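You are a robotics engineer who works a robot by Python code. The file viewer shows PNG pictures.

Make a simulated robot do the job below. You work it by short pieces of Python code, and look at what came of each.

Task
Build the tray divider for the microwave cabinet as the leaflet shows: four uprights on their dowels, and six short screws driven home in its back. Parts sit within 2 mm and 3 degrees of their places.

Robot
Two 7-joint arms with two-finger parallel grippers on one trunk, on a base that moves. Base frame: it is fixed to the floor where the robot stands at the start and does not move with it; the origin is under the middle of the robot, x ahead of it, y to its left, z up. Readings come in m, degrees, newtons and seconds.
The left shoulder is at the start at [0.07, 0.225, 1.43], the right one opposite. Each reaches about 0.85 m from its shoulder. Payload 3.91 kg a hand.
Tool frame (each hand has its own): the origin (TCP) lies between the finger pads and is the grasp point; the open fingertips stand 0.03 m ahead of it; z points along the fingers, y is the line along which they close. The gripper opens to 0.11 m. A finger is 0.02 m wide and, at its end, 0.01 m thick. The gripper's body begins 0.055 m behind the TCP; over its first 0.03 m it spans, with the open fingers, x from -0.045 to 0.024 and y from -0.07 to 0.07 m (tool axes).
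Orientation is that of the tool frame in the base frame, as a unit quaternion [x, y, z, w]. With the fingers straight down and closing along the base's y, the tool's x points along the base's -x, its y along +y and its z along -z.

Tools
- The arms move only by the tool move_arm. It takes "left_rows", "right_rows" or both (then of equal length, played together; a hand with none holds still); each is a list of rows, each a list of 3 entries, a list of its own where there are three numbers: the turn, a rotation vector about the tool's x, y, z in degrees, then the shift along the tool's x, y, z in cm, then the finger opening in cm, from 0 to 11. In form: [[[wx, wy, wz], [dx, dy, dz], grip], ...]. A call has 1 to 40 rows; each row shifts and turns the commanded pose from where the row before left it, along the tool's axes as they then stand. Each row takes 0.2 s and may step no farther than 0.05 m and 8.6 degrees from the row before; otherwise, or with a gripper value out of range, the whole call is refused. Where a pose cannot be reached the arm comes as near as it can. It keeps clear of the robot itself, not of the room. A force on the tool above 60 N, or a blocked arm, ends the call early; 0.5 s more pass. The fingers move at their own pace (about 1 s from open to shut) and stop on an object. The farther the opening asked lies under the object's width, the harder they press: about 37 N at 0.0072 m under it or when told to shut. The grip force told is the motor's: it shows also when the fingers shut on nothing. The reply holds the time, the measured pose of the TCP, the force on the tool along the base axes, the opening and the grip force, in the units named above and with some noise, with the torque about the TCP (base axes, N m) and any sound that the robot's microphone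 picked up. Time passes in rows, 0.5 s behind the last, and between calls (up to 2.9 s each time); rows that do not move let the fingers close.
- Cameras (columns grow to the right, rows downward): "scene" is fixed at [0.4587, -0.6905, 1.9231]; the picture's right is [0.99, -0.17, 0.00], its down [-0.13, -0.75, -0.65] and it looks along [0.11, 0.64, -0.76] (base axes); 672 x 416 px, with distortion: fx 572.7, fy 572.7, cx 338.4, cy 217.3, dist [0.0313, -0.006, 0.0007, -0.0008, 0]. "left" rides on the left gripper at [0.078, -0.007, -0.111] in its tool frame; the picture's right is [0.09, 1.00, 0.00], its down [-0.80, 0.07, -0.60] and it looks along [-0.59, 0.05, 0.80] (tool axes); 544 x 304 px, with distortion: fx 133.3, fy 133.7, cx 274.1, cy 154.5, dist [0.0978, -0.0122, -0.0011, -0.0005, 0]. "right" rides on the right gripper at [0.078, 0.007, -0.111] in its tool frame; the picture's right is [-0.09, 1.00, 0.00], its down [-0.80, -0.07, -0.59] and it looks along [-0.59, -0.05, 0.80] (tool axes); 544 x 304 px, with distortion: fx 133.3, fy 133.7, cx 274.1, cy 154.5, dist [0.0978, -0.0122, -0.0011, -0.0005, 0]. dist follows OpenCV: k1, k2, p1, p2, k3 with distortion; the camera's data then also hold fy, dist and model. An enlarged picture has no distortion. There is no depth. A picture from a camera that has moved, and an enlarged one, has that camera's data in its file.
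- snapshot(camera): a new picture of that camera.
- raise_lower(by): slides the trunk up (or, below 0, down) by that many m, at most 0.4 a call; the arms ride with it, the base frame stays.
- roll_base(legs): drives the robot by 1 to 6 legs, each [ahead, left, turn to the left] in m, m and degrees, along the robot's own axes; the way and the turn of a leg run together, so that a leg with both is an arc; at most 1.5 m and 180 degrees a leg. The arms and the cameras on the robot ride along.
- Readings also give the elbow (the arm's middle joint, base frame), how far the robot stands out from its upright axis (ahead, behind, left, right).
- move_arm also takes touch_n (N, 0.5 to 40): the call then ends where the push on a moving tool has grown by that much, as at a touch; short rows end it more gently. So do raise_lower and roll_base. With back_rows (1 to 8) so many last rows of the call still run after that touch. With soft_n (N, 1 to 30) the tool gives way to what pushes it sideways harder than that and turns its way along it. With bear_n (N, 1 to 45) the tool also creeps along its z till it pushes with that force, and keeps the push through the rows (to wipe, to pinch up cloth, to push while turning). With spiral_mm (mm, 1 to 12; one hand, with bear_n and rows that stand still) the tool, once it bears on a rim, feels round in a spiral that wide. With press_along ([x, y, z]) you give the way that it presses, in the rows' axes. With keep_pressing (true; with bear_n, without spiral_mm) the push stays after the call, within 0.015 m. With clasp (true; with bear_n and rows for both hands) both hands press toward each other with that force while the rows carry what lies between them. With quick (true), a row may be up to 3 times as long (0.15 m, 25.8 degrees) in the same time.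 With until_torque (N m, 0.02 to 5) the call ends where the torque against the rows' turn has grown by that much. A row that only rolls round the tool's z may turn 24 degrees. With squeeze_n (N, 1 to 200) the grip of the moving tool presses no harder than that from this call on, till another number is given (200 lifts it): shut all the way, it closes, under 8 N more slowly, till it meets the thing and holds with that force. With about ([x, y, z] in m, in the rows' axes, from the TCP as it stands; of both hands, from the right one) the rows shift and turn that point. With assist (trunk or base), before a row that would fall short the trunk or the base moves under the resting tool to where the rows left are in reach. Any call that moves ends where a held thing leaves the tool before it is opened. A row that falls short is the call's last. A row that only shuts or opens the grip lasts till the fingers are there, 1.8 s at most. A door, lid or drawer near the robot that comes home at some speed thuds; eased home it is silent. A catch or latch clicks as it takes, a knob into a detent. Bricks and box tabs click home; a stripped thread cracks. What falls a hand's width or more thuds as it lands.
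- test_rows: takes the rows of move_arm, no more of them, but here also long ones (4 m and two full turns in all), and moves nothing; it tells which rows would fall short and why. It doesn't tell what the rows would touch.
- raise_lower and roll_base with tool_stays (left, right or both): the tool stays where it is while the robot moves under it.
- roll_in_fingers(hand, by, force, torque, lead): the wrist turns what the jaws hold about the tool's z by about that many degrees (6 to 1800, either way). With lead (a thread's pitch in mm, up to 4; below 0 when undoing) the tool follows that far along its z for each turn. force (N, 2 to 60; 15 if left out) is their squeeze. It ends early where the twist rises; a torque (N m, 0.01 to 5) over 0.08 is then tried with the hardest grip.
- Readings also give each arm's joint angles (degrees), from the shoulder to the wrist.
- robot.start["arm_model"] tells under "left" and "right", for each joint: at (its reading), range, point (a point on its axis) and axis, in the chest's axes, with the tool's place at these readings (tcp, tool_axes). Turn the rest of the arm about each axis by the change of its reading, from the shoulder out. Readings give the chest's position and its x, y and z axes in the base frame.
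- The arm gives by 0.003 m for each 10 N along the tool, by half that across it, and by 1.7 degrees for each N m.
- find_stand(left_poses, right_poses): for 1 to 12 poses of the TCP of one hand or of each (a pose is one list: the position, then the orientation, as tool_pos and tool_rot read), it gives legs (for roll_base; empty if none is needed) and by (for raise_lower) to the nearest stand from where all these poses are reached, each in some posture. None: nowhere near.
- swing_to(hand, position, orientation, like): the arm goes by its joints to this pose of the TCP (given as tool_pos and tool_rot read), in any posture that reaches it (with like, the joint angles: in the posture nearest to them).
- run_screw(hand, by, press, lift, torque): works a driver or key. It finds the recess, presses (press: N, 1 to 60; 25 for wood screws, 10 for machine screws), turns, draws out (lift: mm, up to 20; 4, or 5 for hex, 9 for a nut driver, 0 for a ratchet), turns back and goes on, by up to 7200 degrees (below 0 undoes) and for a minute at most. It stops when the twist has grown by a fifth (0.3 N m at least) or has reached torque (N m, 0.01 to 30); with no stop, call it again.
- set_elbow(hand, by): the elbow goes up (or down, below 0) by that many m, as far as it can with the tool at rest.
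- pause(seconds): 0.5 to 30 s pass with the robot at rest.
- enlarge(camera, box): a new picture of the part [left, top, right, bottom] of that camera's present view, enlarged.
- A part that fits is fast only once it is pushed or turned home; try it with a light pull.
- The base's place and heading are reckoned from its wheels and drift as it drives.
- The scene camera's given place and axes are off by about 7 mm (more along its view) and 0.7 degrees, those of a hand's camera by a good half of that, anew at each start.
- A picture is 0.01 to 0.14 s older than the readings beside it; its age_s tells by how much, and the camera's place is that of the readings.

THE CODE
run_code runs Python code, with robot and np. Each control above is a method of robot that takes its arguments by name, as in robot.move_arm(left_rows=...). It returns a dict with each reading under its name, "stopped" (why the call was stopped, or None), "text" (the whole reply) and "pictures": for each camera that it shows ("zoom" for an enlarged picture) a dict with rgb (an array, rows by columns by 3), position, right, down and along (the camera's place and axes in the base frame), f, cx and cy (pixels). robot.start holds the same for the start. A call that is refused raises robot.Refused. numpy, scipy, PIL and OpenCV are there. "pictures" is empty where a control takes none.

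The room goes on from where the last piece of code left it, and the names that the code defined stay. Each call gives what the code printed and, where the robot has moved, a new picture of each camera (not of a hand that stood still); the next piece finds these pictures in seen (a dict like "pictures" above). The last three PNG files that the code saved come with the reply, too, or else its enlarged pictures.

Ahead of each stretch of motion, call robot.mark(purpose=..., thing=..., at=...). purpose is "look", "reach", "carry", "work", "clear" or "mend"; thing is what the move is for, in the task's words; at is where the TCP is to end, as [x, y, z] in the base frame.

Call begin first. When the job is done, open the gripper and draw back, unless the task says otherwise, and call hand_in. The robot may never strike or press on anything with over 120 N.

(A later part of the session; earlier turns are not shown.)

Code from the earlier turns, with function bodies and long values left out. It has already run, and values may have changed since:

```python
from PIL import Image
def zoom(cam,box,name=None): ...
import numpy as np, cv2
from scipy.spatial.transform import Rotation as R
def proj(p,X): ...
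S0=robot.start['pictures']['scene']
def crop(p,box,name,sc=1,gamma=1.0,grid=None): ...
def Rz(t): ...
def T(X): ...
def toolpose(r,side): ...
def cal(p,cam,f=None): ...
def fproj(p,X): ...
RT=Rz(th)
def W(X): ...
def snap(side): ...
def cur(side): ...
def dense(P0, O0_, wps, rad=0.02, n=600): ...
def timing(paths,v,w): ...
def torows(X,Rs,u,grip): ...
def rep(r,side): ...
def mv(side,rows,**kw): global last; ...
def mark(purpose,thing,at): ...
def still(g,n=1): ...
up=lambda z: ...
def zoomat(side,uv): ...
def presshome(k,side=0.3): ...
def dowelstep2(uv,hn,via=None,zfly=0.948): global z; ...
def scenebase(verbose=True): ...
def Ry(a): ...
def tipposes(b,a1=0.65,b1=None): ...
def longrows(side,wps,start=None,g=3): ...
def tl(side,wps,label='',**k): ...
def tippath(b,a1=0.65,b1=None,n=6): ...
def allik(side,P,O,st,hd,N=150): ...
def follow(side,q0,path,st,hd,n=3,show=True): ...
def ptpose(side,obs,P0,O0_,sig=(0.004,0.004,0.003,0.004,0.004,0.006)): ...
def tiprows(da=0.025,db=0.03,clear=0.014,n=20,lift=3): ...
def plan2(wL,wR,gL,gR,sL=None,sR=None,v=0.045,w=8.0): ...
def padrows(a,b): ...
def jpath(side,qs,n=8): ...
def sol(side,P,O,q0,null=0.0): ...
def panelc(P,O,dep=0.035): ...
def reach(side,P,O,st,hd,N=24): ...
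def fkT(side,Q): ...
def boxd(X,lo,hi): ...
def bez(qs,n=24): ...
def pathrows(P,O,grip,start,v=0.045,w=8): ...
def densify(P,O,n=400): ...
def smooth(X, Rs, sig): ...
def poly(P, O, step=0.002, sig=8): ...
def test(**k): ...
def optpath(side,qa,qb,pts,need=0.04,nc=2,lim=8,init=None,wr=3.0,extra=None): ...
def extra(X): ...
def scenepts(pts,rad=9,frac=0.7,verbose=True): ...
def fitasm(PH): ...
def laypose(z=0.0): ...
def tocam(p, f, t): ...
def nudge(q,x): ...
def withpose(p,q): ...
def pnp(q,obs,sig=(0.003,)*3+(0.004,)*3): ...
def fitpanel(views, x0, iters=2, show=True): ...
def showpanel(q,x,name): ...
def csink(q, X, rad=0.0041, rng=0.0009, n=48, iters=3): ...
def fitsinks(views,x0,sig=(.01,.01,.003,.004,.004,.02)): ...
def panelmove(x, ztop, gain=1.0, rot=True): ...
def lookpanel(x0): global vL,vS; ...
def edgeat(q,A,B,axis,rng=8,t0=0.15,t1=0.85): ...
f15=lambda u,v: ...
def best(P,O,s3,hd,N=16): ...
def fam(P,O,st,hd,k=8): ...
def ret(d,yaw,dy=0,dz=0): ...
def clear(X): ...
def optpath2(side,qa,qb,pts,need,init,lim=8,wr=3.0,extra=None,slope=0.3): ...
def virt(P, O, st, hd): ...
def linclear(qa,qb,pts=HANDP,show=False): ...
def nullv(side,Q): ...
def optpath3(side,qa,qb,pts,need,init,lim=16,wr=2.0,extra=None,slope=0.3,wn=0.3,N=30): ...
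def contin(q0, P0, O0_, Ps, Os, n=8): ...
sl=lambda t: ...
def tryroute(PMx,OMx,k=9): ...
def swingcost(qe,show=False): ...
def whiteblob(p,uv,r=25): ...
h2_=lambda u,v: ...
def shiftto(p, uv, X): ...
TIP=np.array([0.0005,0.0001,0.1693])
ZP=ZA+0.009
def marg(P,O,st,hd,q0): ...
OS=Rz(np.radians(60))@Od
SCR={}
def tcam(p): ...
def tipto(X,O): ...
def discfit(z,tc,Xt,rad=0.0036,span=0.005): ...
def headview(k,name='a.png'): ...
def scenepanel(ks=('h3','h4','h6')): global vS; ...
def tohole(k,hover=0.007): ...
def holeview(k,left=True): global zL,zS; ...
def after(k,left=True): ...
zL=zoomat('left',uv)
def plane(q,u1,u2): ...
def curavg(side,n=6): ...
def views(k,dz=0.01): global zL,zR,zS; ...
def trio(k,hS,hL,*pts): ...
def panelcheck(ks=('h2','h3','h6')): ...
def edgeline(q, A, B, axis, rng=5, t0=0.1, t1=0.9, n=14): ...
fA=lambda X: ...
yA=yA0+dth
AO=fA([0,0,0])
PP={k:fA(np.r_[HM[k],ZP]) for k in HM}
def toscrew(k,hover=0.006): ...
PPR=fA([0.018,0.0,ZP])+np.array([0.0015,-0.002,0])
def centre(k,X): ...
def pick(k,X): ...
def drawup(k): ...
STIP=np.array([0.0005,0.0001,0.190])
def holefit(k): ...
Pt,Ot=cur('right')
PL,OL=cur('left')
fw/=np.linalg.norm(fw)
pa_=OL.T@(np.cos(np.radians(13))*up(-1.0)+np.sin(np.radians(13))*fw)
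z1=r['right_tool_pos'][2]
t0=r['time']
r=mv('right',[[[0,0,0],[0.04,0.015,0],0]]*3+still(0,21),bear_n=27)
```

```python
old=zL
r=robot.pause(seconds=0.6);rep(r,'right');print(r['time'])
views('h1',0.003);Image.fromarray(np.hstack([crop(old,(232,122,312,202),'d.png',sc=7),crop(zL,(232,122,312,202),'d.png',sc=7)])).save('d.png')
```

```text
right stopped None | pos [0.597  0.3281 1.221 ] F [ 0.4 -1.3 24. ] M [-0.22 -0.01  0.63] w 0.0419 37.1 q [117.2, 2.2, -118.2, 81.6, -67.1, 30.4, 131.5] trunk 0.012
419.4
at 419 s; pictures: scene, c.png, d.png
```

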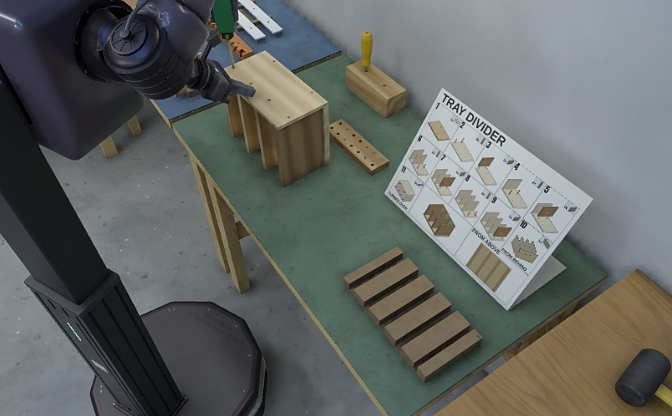

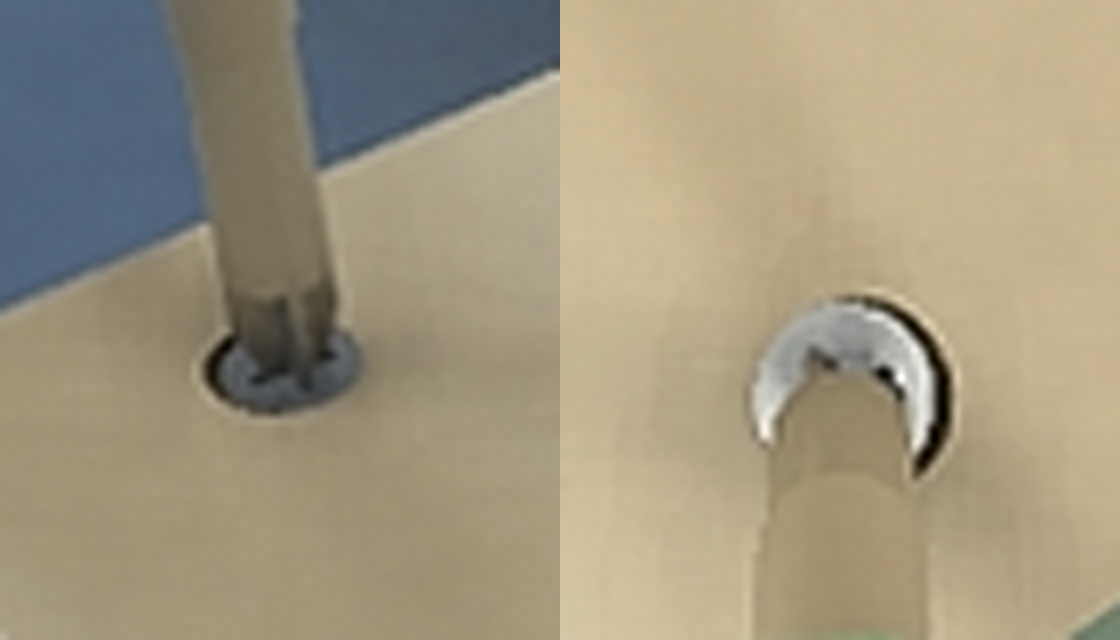

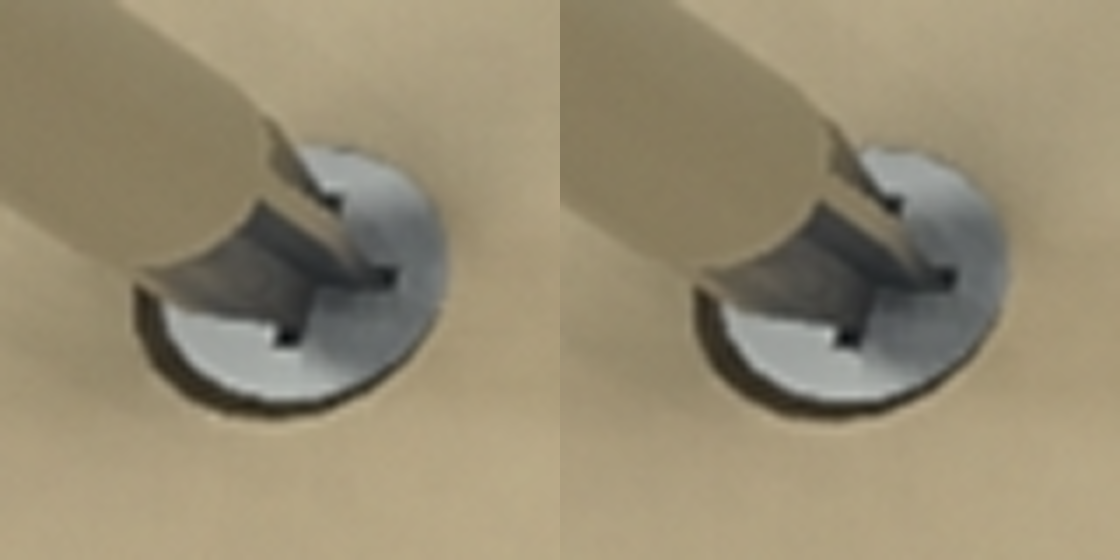

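```python
def cmdpose(r):
    P,O=toolpose(r,'right');P=T(P);O=RT.T@O;F=T(r['right_wrist_force'])+up(3.05);M=T(r['right_moment'])
    return P-np.array([0.00015,0.00015,0.00038])*F,R.from_rotvec(-np.radians(1.7)*M).as_matrix()@O,P
OFFS=np.array([-0.0005,0.002,0])
def toscrew(k,r,hover=0.006):
    Pc,Oc,P=cmdpose(r);Ps=tipto(SCR[k]+OFFS+up(hover),OS);P0=np.r_[Pc[:2],P[2]+0.004];d=Ps-P0;d[2]=0
    P1=P0+up(0.02);P2=P0+d*(0.755-P0[0])/d[0];P2[2]=1.255;P3=Ps+up(0.05)
    pa=dense(P0,Oc,[(P1,Oc,0.01),(P2,OS,0.04),(P3,OS,0.03),(Ps,OS)])
    Xt=pa[0]+pa[1].apply(TIP);cl=boxd((Xt-AO)@Rz(yA),(0,-0.135,0.8),(0.145,0.135,ZP))[60:].min()
    fl=np.linalg.norm((Xt-PPR)[:,:2],axis=1).min()
    rows=[[[0,0,0],[0,0,-(P0[2]-Pc[2])*50],0]]*2+torows(*pa,timing([pa],0.035,8),0)+still(0,2)
    t=robot.test_rows(right_rows=rows)['text'];print(len(rows),t,'tip clearance',cl.round(3),'from left fingers',fl.round(3))
    assert t.startswith('every') and cl>0.012
    mark('reach','screw',Ps);r=mv('right',rows);print('left F',T(r['left_wrist_force']).round(1));return r
r=toscrew('sN2',r)
X,Pt,Ot=headview('sN2')
def headcrop(k):
    uv=proj(cal(snap('left'),'left'),W(PP[k]));z=zoomat('left',uv);c=fproj(cal(z,'left'),W(PP[k]+np.array([0.002,-0.002,0]))[None])[0]
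    u,v=proj(cal(S0,'scene'),W(PP[k]));zs_=zoom('scene',[u-56,v-34.67,u+56,v+34.67])
    return np.vstack([crop(z,(c[0]-45,c[1]-40,c[0]+45,c[1]+40),'e.png',sc=4),crop(zs_,(336-22,208-15,336+23,208+15),'e.png',sc=8)])
Image.fromarray(np.hstack([headcrop(k) for k in('h1','h4')])).save('e.png')
```

```text
19 every row is in reach tip clearance 0.021 from left fingers 0.094
right stopped None | pos [0.7869 0.1147 1.0503] F [ 0.4  0.6 -3.5] M [-0.03  0.03  0.01] w 0.0419 37.0 q [94.2, 27.1, -125.8, 63.3, -61.0, 17.8, 93.3] trunk 0.012
    ["right joints allow a turn about the tool's z of: [90.0, -270.0]"]
left F [-0.8  0.5 12.4]
sN2 head minus tip, mm [-0.39 -0.5   5.63] score 1.46 expected [ 0.3 -3.5  5.6]
at 424 s; pictures: scene, right, a.png, e.png
```

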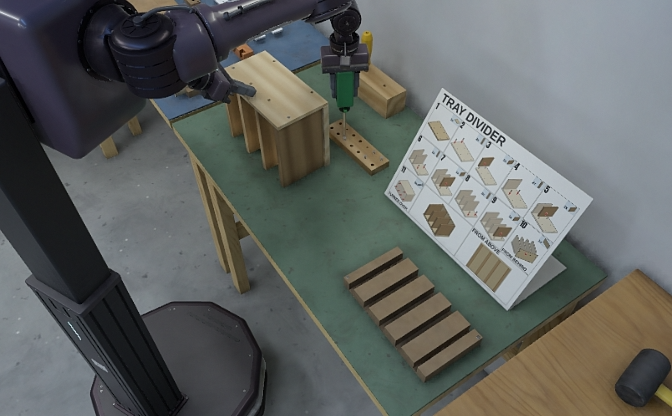

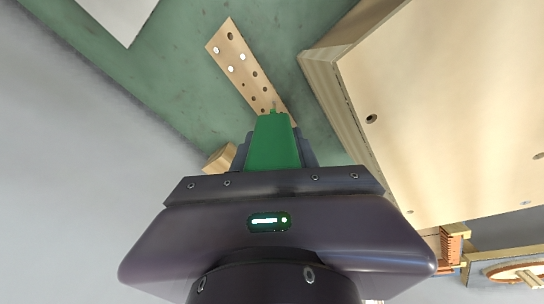

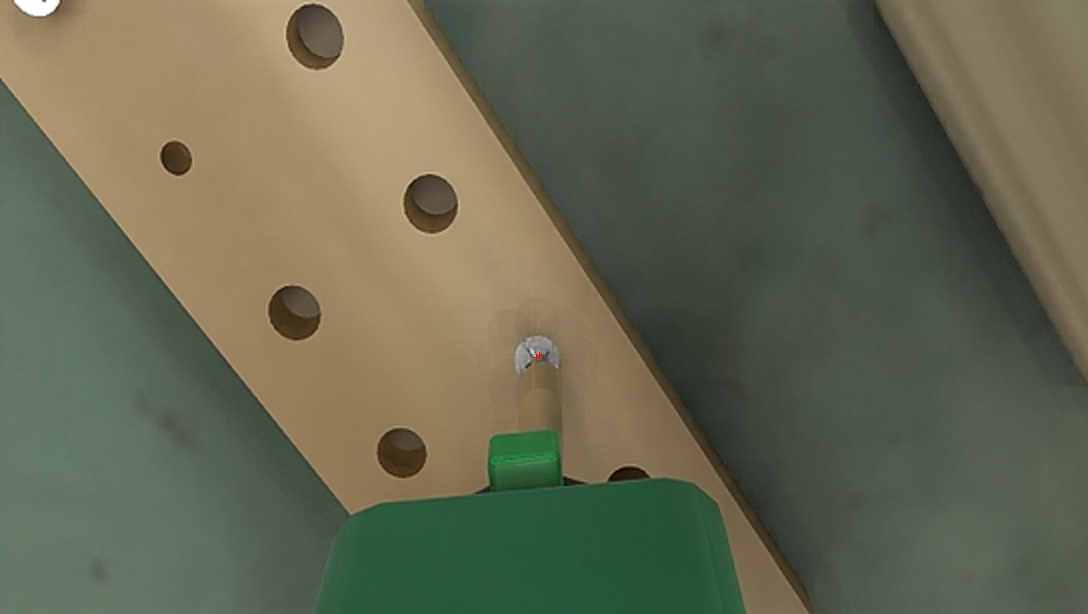

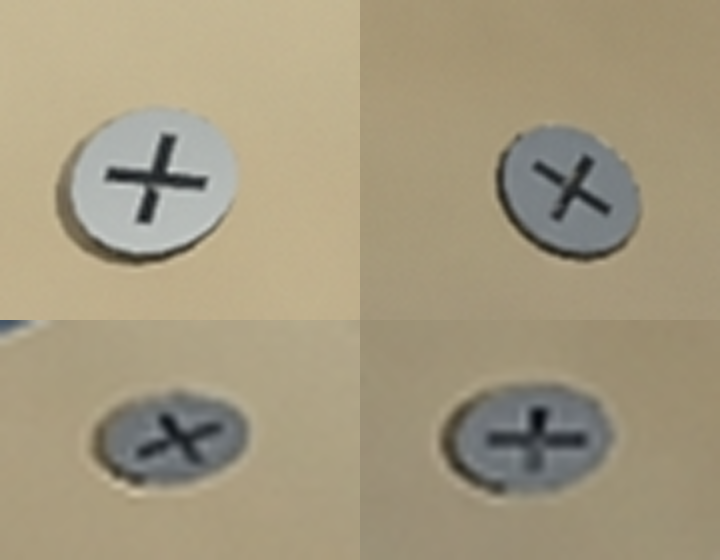

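```python
r=pick('sN2',X);zseat=r['right_tool_pos'][2]
assert zseat<1.0455,zseat
r=drawup('sN2')
```

```text
right stopped None | pos [0.7883 0.1152 1.044 ] F [0.8 0.8 1.2] M [-0.05 -0.11  0.  ] w 0.0419 37.5 q [93.0, 26.5, -125.7, 61.9, -60.3, 17.7, 93.0] trunk 0.012
    ["right joints allow a turn about the tool's z of: [90.0, -270.0]"]
[0.3 0.2 1.6]
right stopped None | pos [0.7879 0.1146 1.0682] F [ 0.6  0.1 -3.2] M [-0.03 -0.01  0.03] w 0.0419 37.1 q [95.9, 27.8, -124.7, 64.5, -63.2, 17.9, 93.0] trunk 0.012
    ["right joints allow a turn about the tool's z of: [90.0, -270.0]"]
at 428 s; pictures: scene, right, c.png
```

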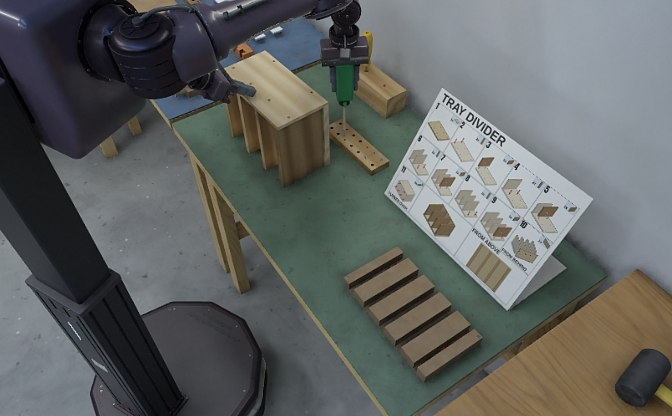

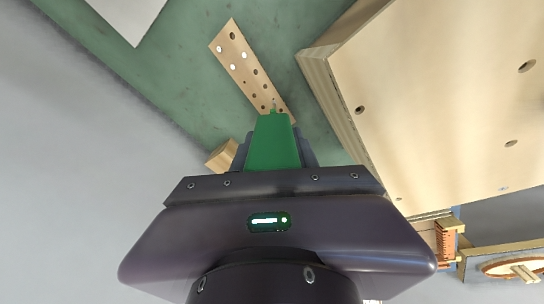

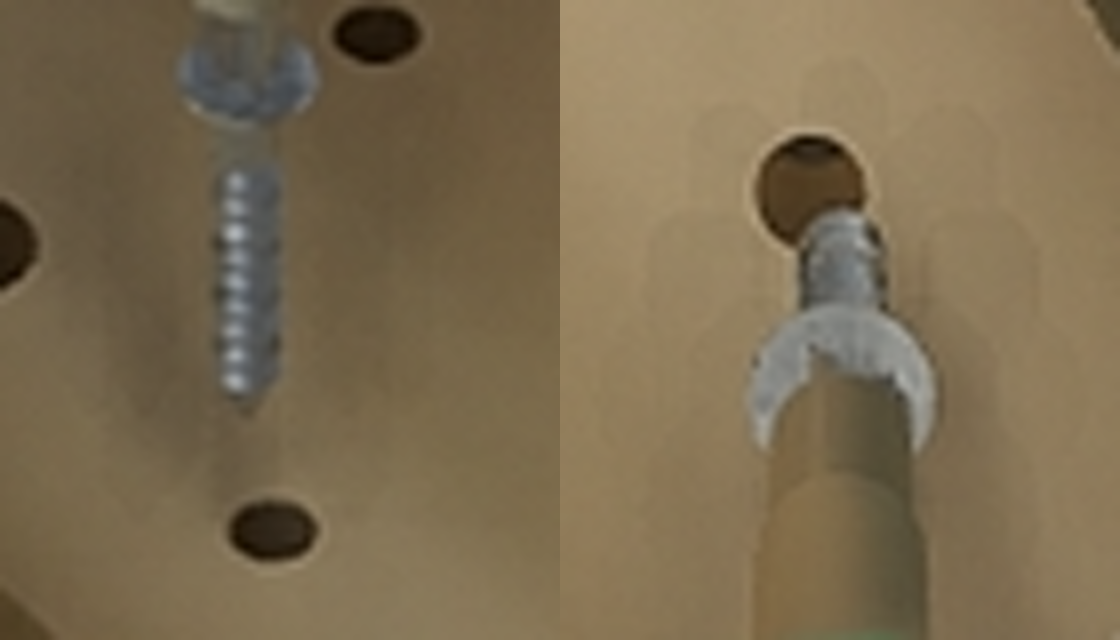

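```python
OFFH=np.array([0.0,0.0,0])
def tohole(k,hover=0.006):
    Pt,Ot=cur('right');Ph=PP[k]+OFFH+up(hover)-OS@STIP
    zt=1.272;d=Ph-Pt;d[2]=0;u=d/np.linalg.norm(d)
    P2=Pt+d*min(0.75,(Pt[0]-0.742)/max(Pt[0]-Ph[0],1e-3));P2[2]=zt;P3=Ph-u*0.010;P3[2]=zt
    P1=Pt.copy();P1[2]=zt-0.10;P1[:2]+=(P2[:2]-Pt[:2])*0.15
    pa=dense(Pt,Ot,[(P1,None,0.05),(P2,OS,0.04),(P3,OS,0.015),(Ph,OS)])
    Xt=pa[0]+pa[1].apply(STIP);cl=boxd((Xt-AO)@Rz(yA),(0,-0.135,0.8),(0.145,0.135,ZP))[:-40].min()
    rows=torows(*pa,timing([pa],0.032,8),0)+still(0,2)
    t=robot.test_rows(right_rows=rows)['text'];print(len(rows),t,'tip clearance',cl.round(3),'from left fingers',np.linalg.norm((Xt-PPR)[:,:2],axis=1).min().round(3))
    assert t.startswith('every') and cl>0.015
    mark('carry','screw',Ph);r=mv('right',rows);print('left F',T(r['left_wrist_force']).round(1));return r
r=tohole('h5');X=holefit('h5');views('h5',0.012)
```

```text
15 every row is in reach tip clearance 0.024 from left fingers 0.142
right stopped None | pos [0.6973 0.2912 1.2536] F [ 0.6 -0.4 -3.1] M [-0.01  0.02  0.02] w 0.0419 37.0 q [116.3, 5.6, -121.4, 66.2, -74.4, 35.4, 112.0] trunk 0.012
    ["right joints allow a turn about the tool's z of: [60.0, -300.0]"]
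left F [ 0.2  1.  12.4]
h5 hole minus axis, mm [-0.41 -0.08  6.91] score 46.9 expected [-1.1 -0.1  6.9]
at 432 s; pictures: scene, right, c.png, d.png
```

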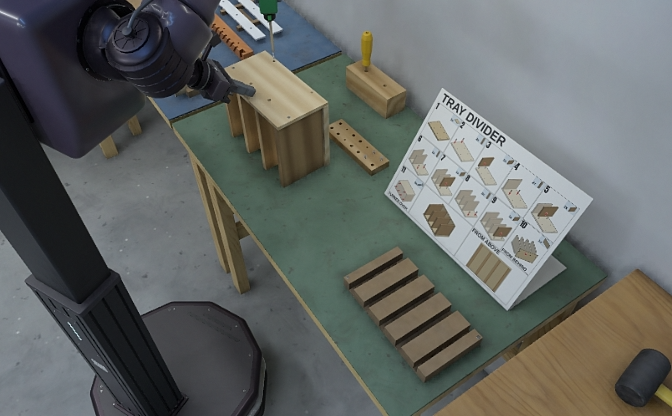

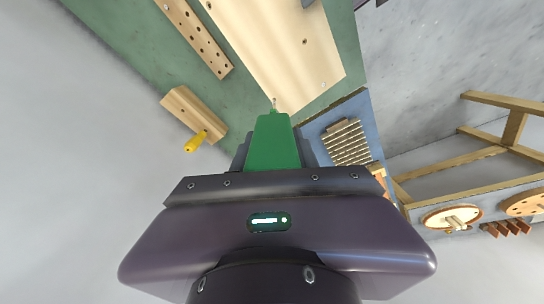

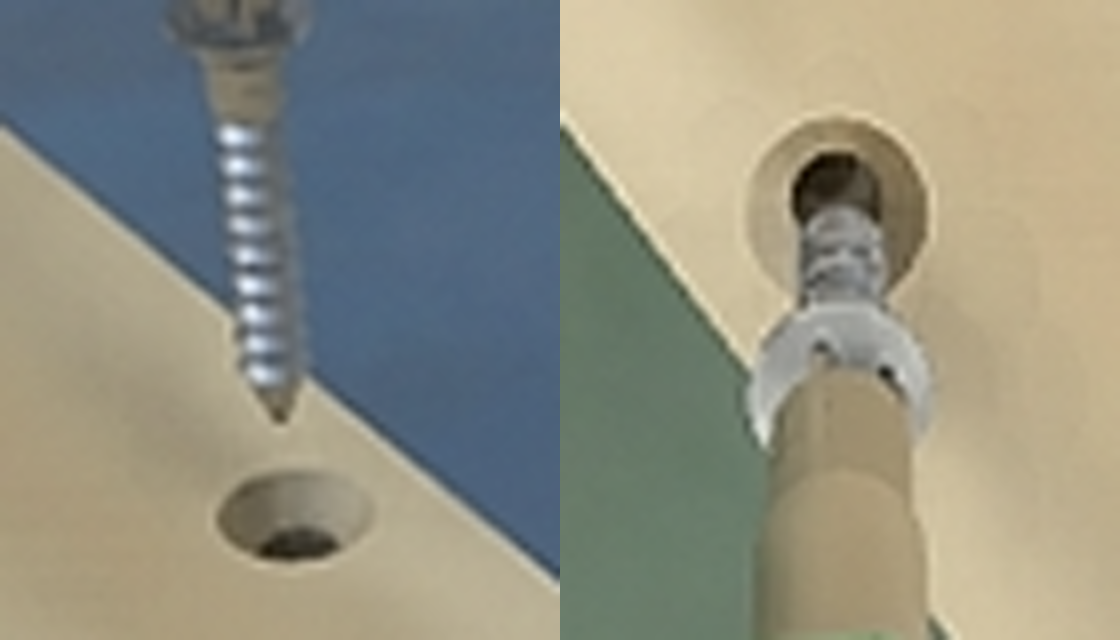

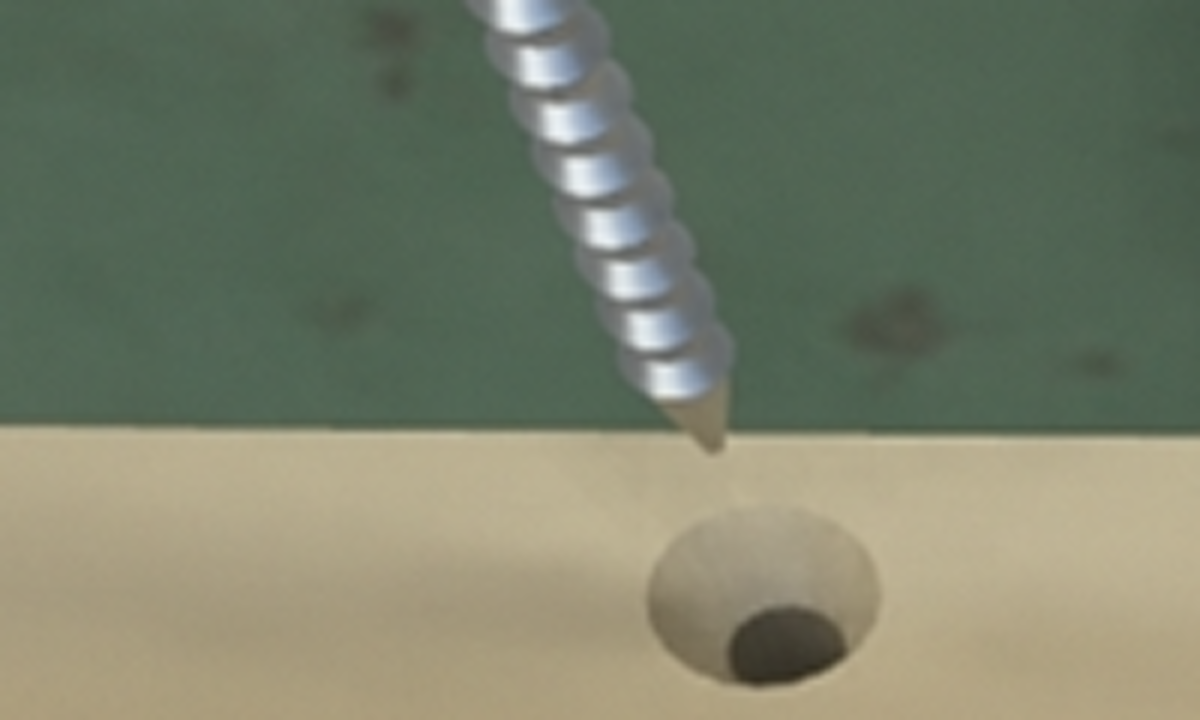

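```python
def lateral(r):
    # shift (tool x,y in cm) that takes the side load off the bit
    M=T(r['right_moment']);F=np.array([-M[1],M[0],0])/0.17;O=RT.T@toolpose(r,'right')[1];return (F*0.001*0.8)@O*100
def drive(k,X):
    d=X-STIP;assert np.linalg.norm(d[:2])<0.0013,'not centred'
    Pt,Ot=cur('right');mark('work','screw',Pt-up(d[2]+0.025))
    r=mv('right',[[[0,0,0],[d[0]*90-0.01,d[1]*90-0.02,0.35],0]]+still(0,8),bear_n=4);z1=r['right_tool_pos'][2];print('point in at',z1)
    assert z1<1.2372,'point not in the pilot'
    r=mv('right',still(0,7),bear_n=14);print('start: sank',round(z1-r['right_tool_pos'][2],4))
    assert z1-r['right_tool_pos'][2]>0.0013 and r['right_moment'][2]>0.06,'not biting'
    s=lateral(r)+np.array([0.04,0.015,0]);print('side shift',s.round(3))
    r=mv('right',[[[0,0,0],[s[0]/3,s[1]/3,0],0]]*3+still(0,22),bear_n=27);print('end z',r['right_tool_pos'][2],'twist',r['right_moment'][2]);return r
try: r=drive('h5',X)
finally: views('h5',0.003)
```

```text
right stopped None | pos [0.6955 0.2917 1.2367] F [-1.5  0.1 -2.3] M [ 0.05 -0.    0.05] w 0.0419 36.7 q [114.4, 6.1, -121.3, 66.8, -73.1, 33.4, 112.8] trunk 0.012
    ["right joints allow a turn about the tool's z of: [60.0, -300.0]"]
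point in at 1.2367
right stopped None | pos [0.6945 0.2911 1.2343] F [-2.5 -0.4 11.4] M [-0.09  0.34  0.06] w 0.0419 37.0 q [113.9, 5.4, -121.7, 65.4, -73.3, 34.2, 112.0] trunk 0.012
    ["right joints allow a turn about the tool's z of: [60.0, -300.0]"]
start: sank 0.0024
Traceback (most recent call last):
  File "code200", line 13, in <module>
    try: r=drive('h5',X)
           ~~~~~^^^^^^^^
  File "code200", line 10, in drive
    assert z1-r['right_tool_pos'][2]>0.0013 and r['right_moment'][2]>0.06,'not biting'
           ^^^^^^^^^^^^^^^^^^^^^^^^^^^^^^^^^^^^^^^^^^^^^^^^^^^^^^^^^^^^^^
AssertionError: not biting
at 436 s; pictures: scene, right, c.png, d.png
```

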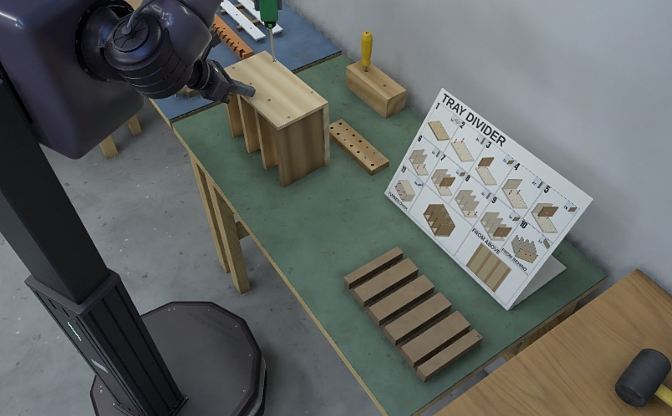

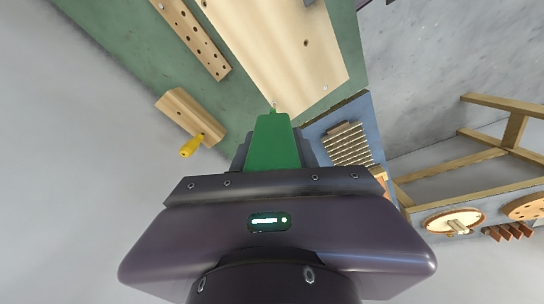

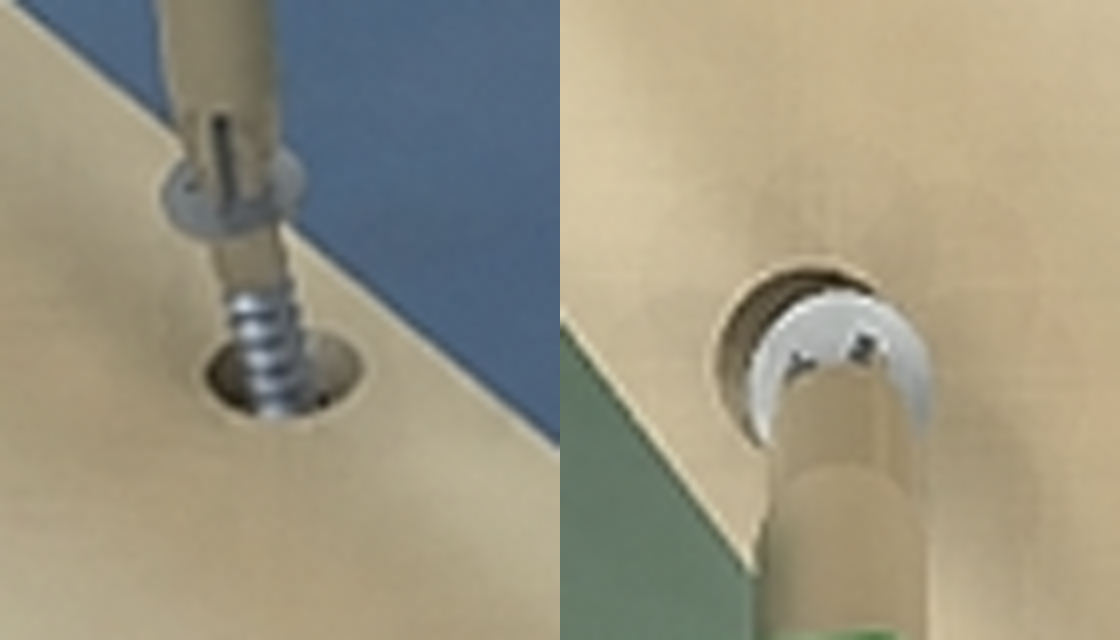

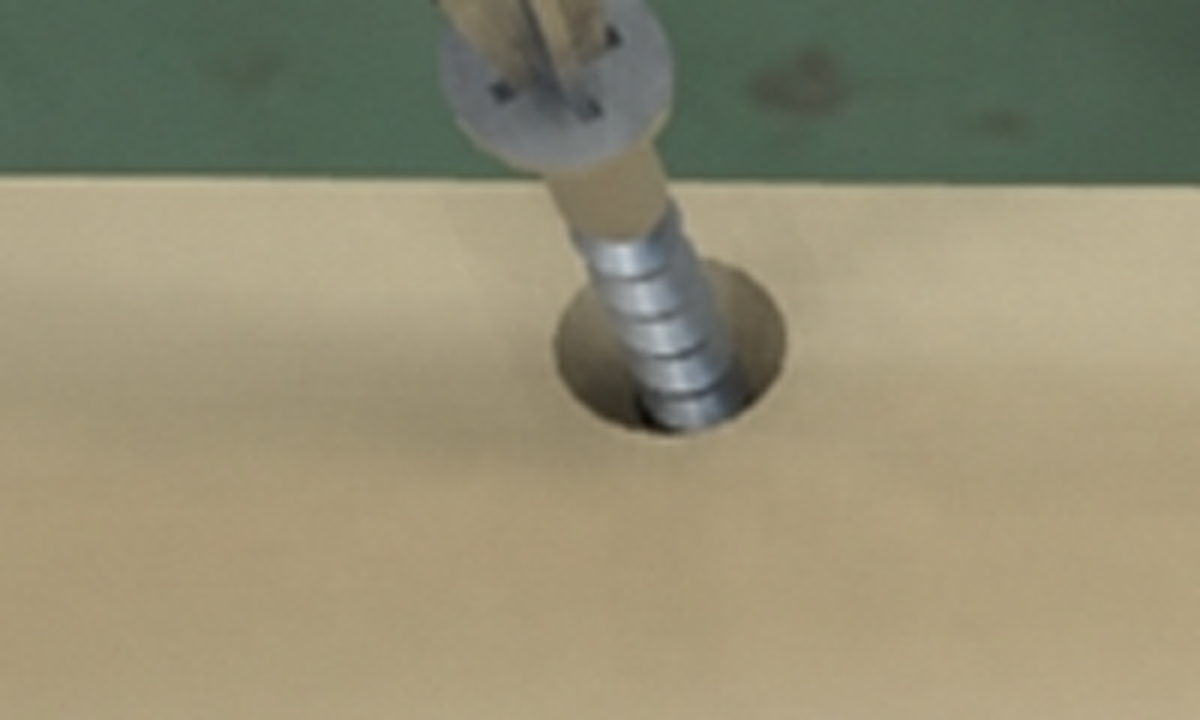

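```python
hd_,=trio('h5',(284,373),(671,346),((233,192),(557,68)))
Pt,Ot=cur('right');d=np.array([0.0010,0.0,0])@Ot*100
mark('mend','screw',Pt)
r=mv('right',[[[0,0,0],[d[0]/2,d[1]/2,-0.17],0]]*2+still(0,3));print(T(r['right_mean force']).round(2))
views('h5',0.008)
```

```text
[-2.32 -0.93 12.9 ] [0.0001 0.0001]
right stopped None | pos [0.695  0.291  1.2341] F [-1.7 -0.2  5.5] M [-0.01  0.31  0.07] w 0.0416 37.1 q [114.0, 5.7, -121.5, 65.9, -73.3, 33.9, 112.2] trunk 0.012
    ["right joints allow a turn about the tool's z of: [60.0, -300.0]"]
[-0.89 -0.27  5.22]
at 440 s; pictures: scene, c.png, d.png
```

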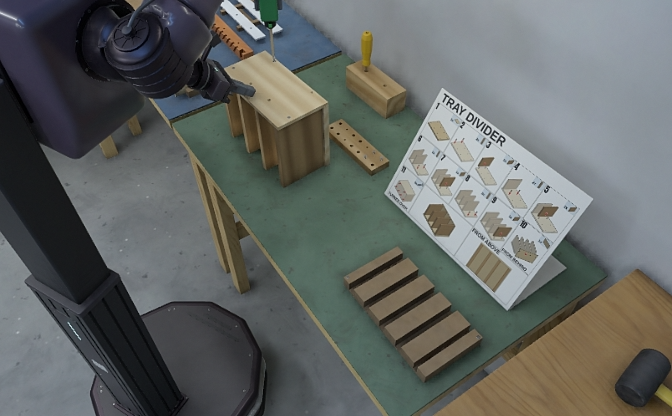

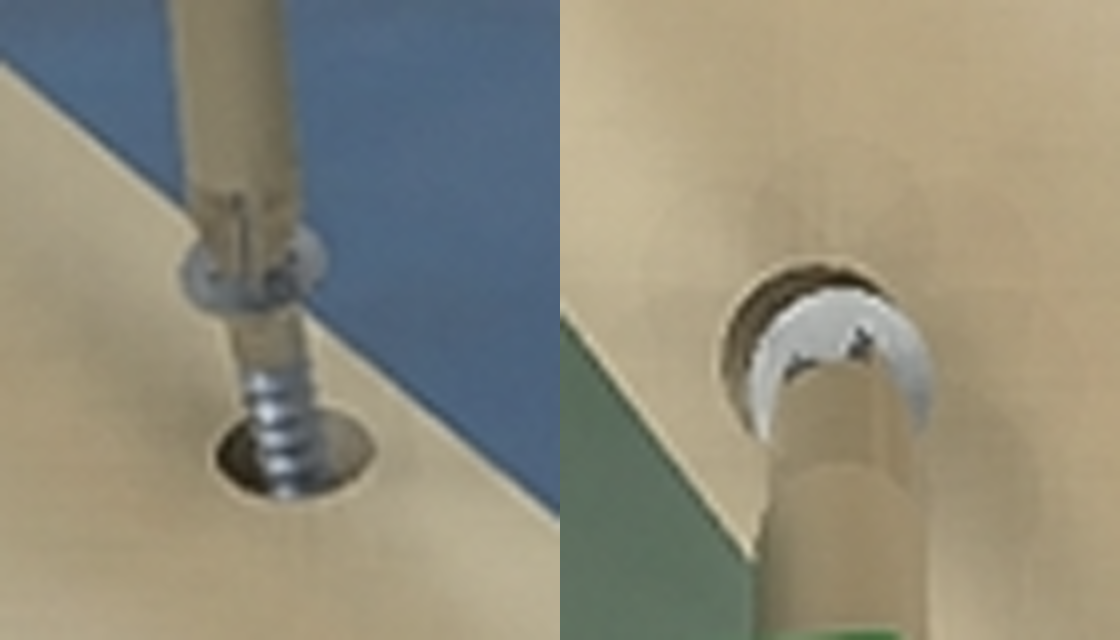

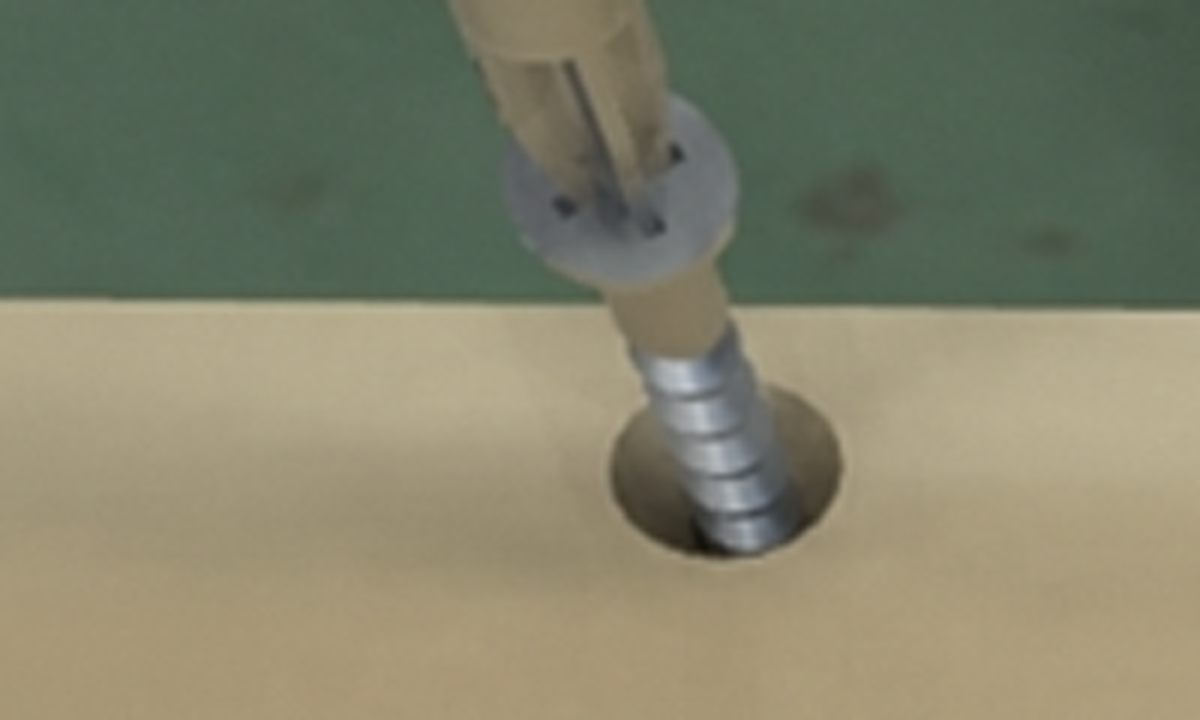

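```python
hd_,=trio('h5',(296,453),(727,470),((255,268),(620,185)))
Pt,Ot=cur('right');d=np.array([0.0016,0.0008,0])@Ot*100
r=mv('right',[[[0,0,0],[d[0]/2,d[1]/2,-0.07],0]]*2+still(0,3));print(T(r['right_mean force']).round(2))
views('h5',0.008)
```

```text
[-1.79 -1.04 12.85] [0. 0.]
right stopped None | pos [0.6985 0.2939 1.2346] F [-2.  -0.5 -0.6] M [-0.1   0.42 -0.01] w 0.0416 36.9 q [113.9, 4.7, -122.0, 64.4, -73.8, 34.9, 111.3] trunk 0.012
    ["right joints allow a turn about the tool's z of: [60.0, -300.0]"]
[-1.83 -0.43 -0.14]
at 444 s; pictures: scene, c.png, d.png
```

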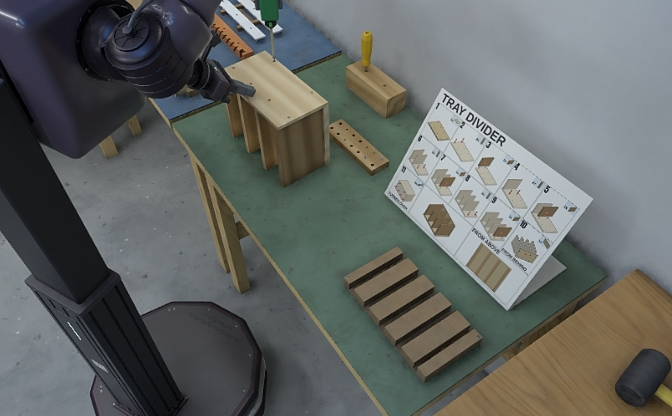

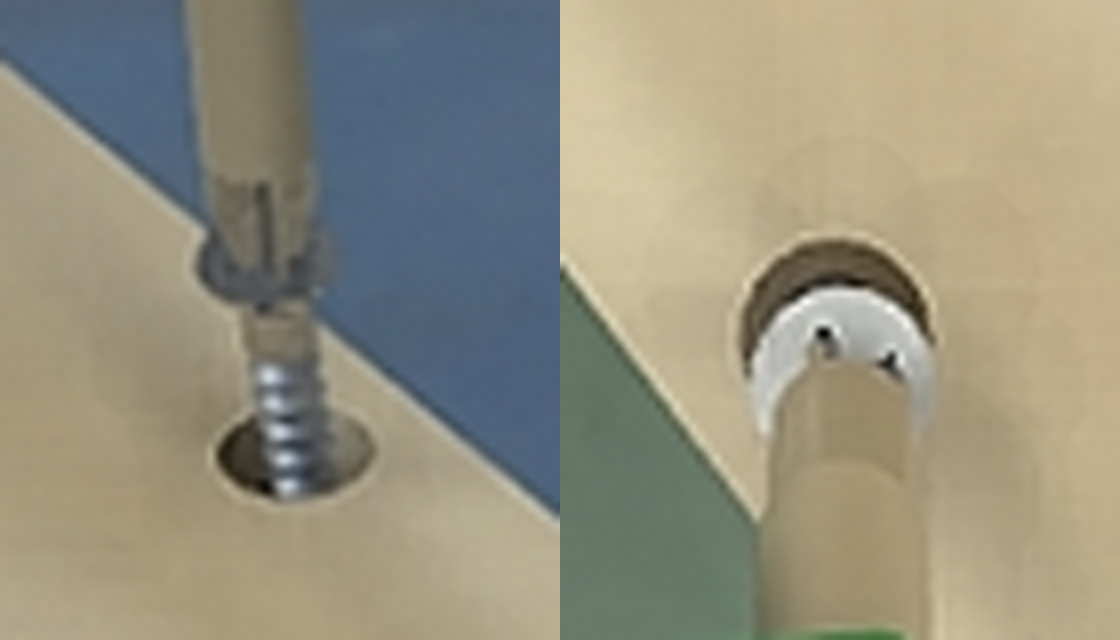

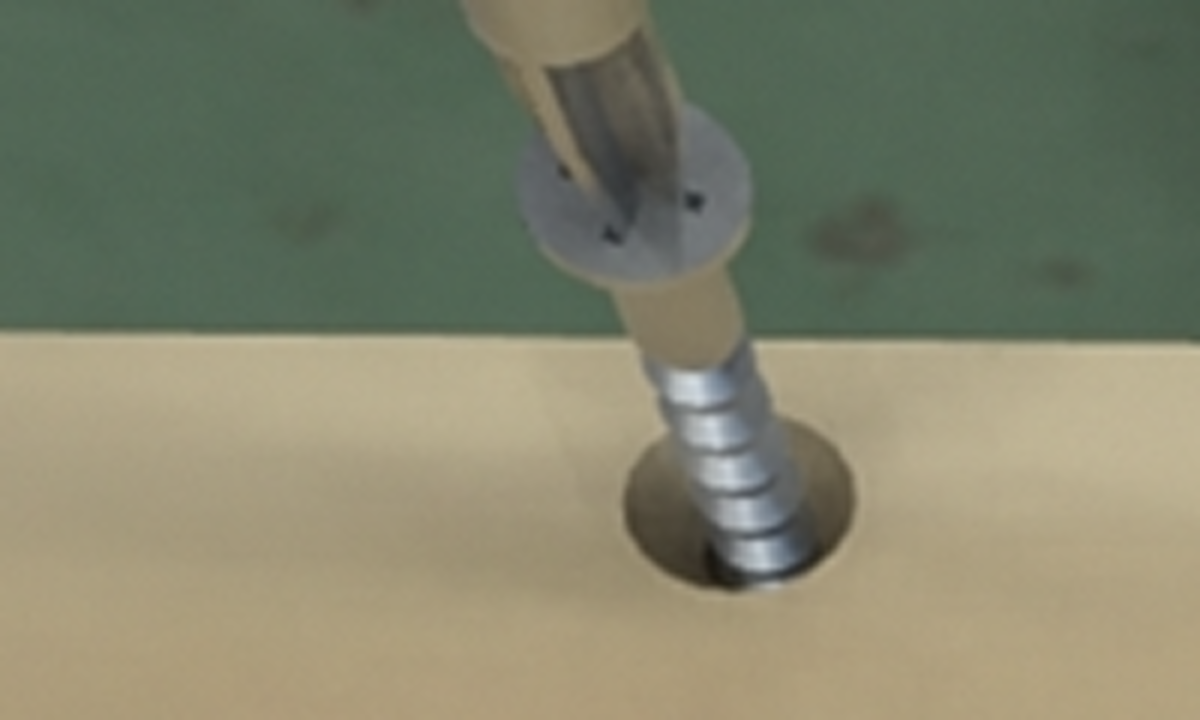

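```python
hd_,=trio('h5',(296,453),(741,502),((268,262),(635,185)))
z1=r['right_tool_pos'][2];mark('work','screw',cur('right')[0]-up(0.013))
r=mv('right',still(0,7),bear_n=14.5);print(T(r['right_mean force']).round(2),'sank',z1-r['right_tool_pos'][2])
views('h5',0.008)
```

```text
[-1.02 -1.21 13.2 ] [0.0002 0.0002]
right stopped None | pos [0.6979 0.2942 1.2329] F [-1.6 -2.5  9. ] M [-0.16  0.22  0.1 ] w 0.0416 36.6 q [113.6, 4.7, -121.9, 64.3, -73.5, 34.2, 111.4] trunk 0.012
    ["right joints allow a turn about the tool's z of: [60.0, -300.0]"]
[-1.51 -0.9   8.83] sank 0.0016999999999998128
at 446 s; pictures: scene, c.png, d.png
```

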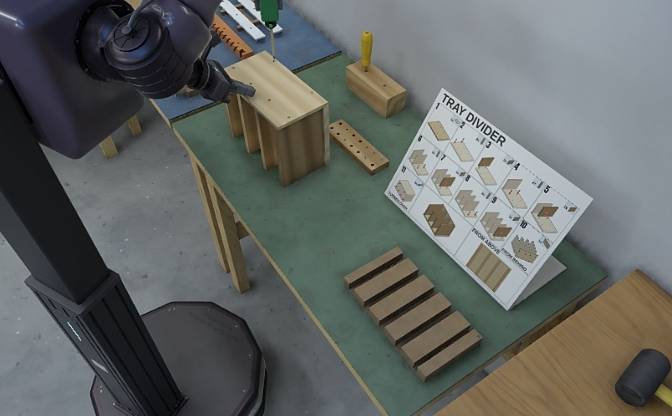

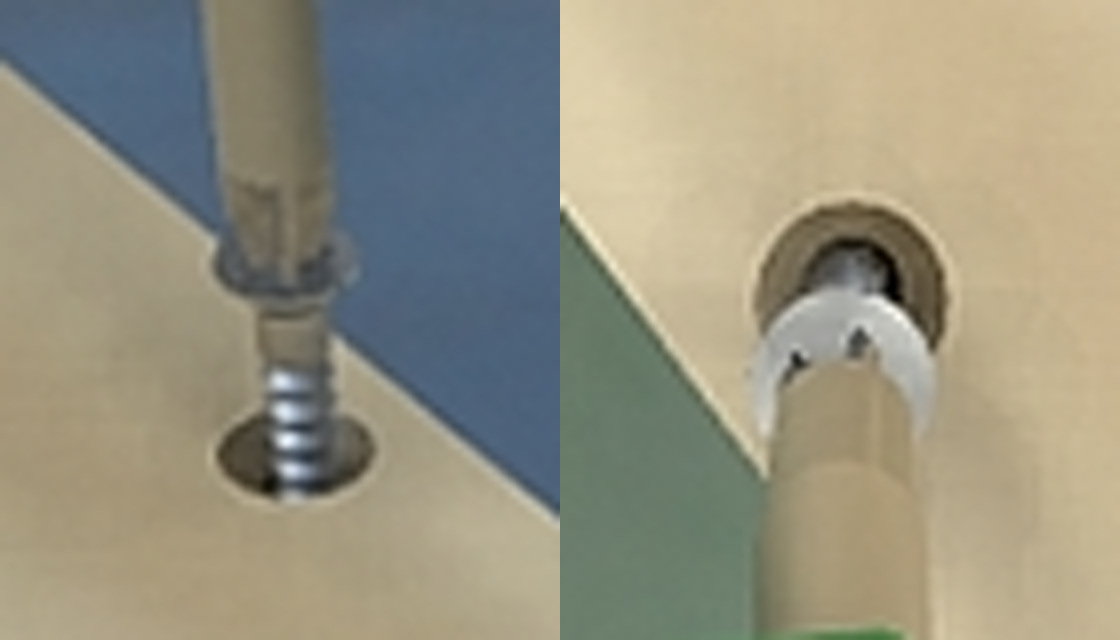

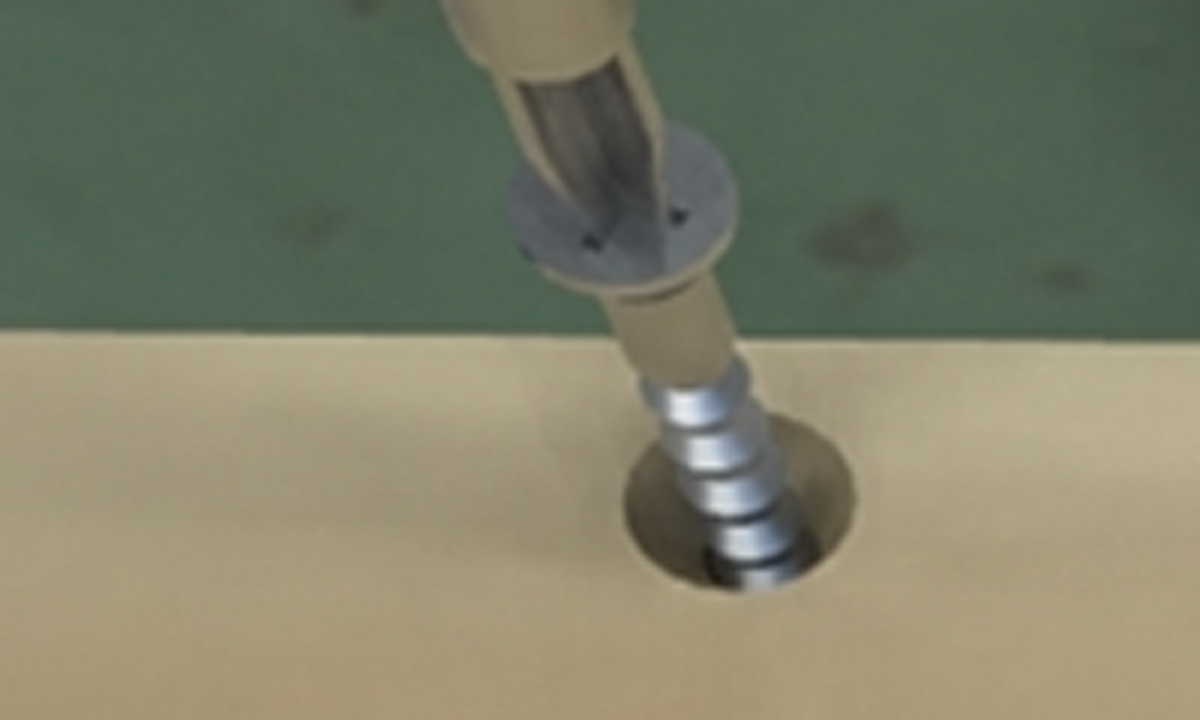

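```python
def home(r,n=22):
    s=lateral(r)+np.array([0.04,0.015,0]);print('side shift',s.round(3));z1=r['right_tool_pos'][2]
    r=mv('right',[[[0,0,0],[s[0]/3,s[1]/3,0],0]]*3+still(0,n),bear_n=27);print('end z',r['right_tool_pos'][2],'sank',round(z1-r['right_tool_pos'][2],4),'twist',r['right_moment'][2]);return r
r=home(r,23);views('h5',0.003)
```

```text
side shift [0.157 0.067 0.001]
right stopped None | pos [0.6979 0.2942 1.221 ] F [-0.5 -0.6 23.4] M [-0.25  0.14  0.64] w 0.0416 36.7 q [112.2, 5.2, -121.7, 64.9, -72.3, 32.4, 111.3] trunk 0.012
    ["right joints allow a turn about the tool's z of: [60.0, -300.0]"]
end z 1.221 sank 0.0119 twist 0.64
at 455 s; pictures: scene, right, c.png, d.png
```

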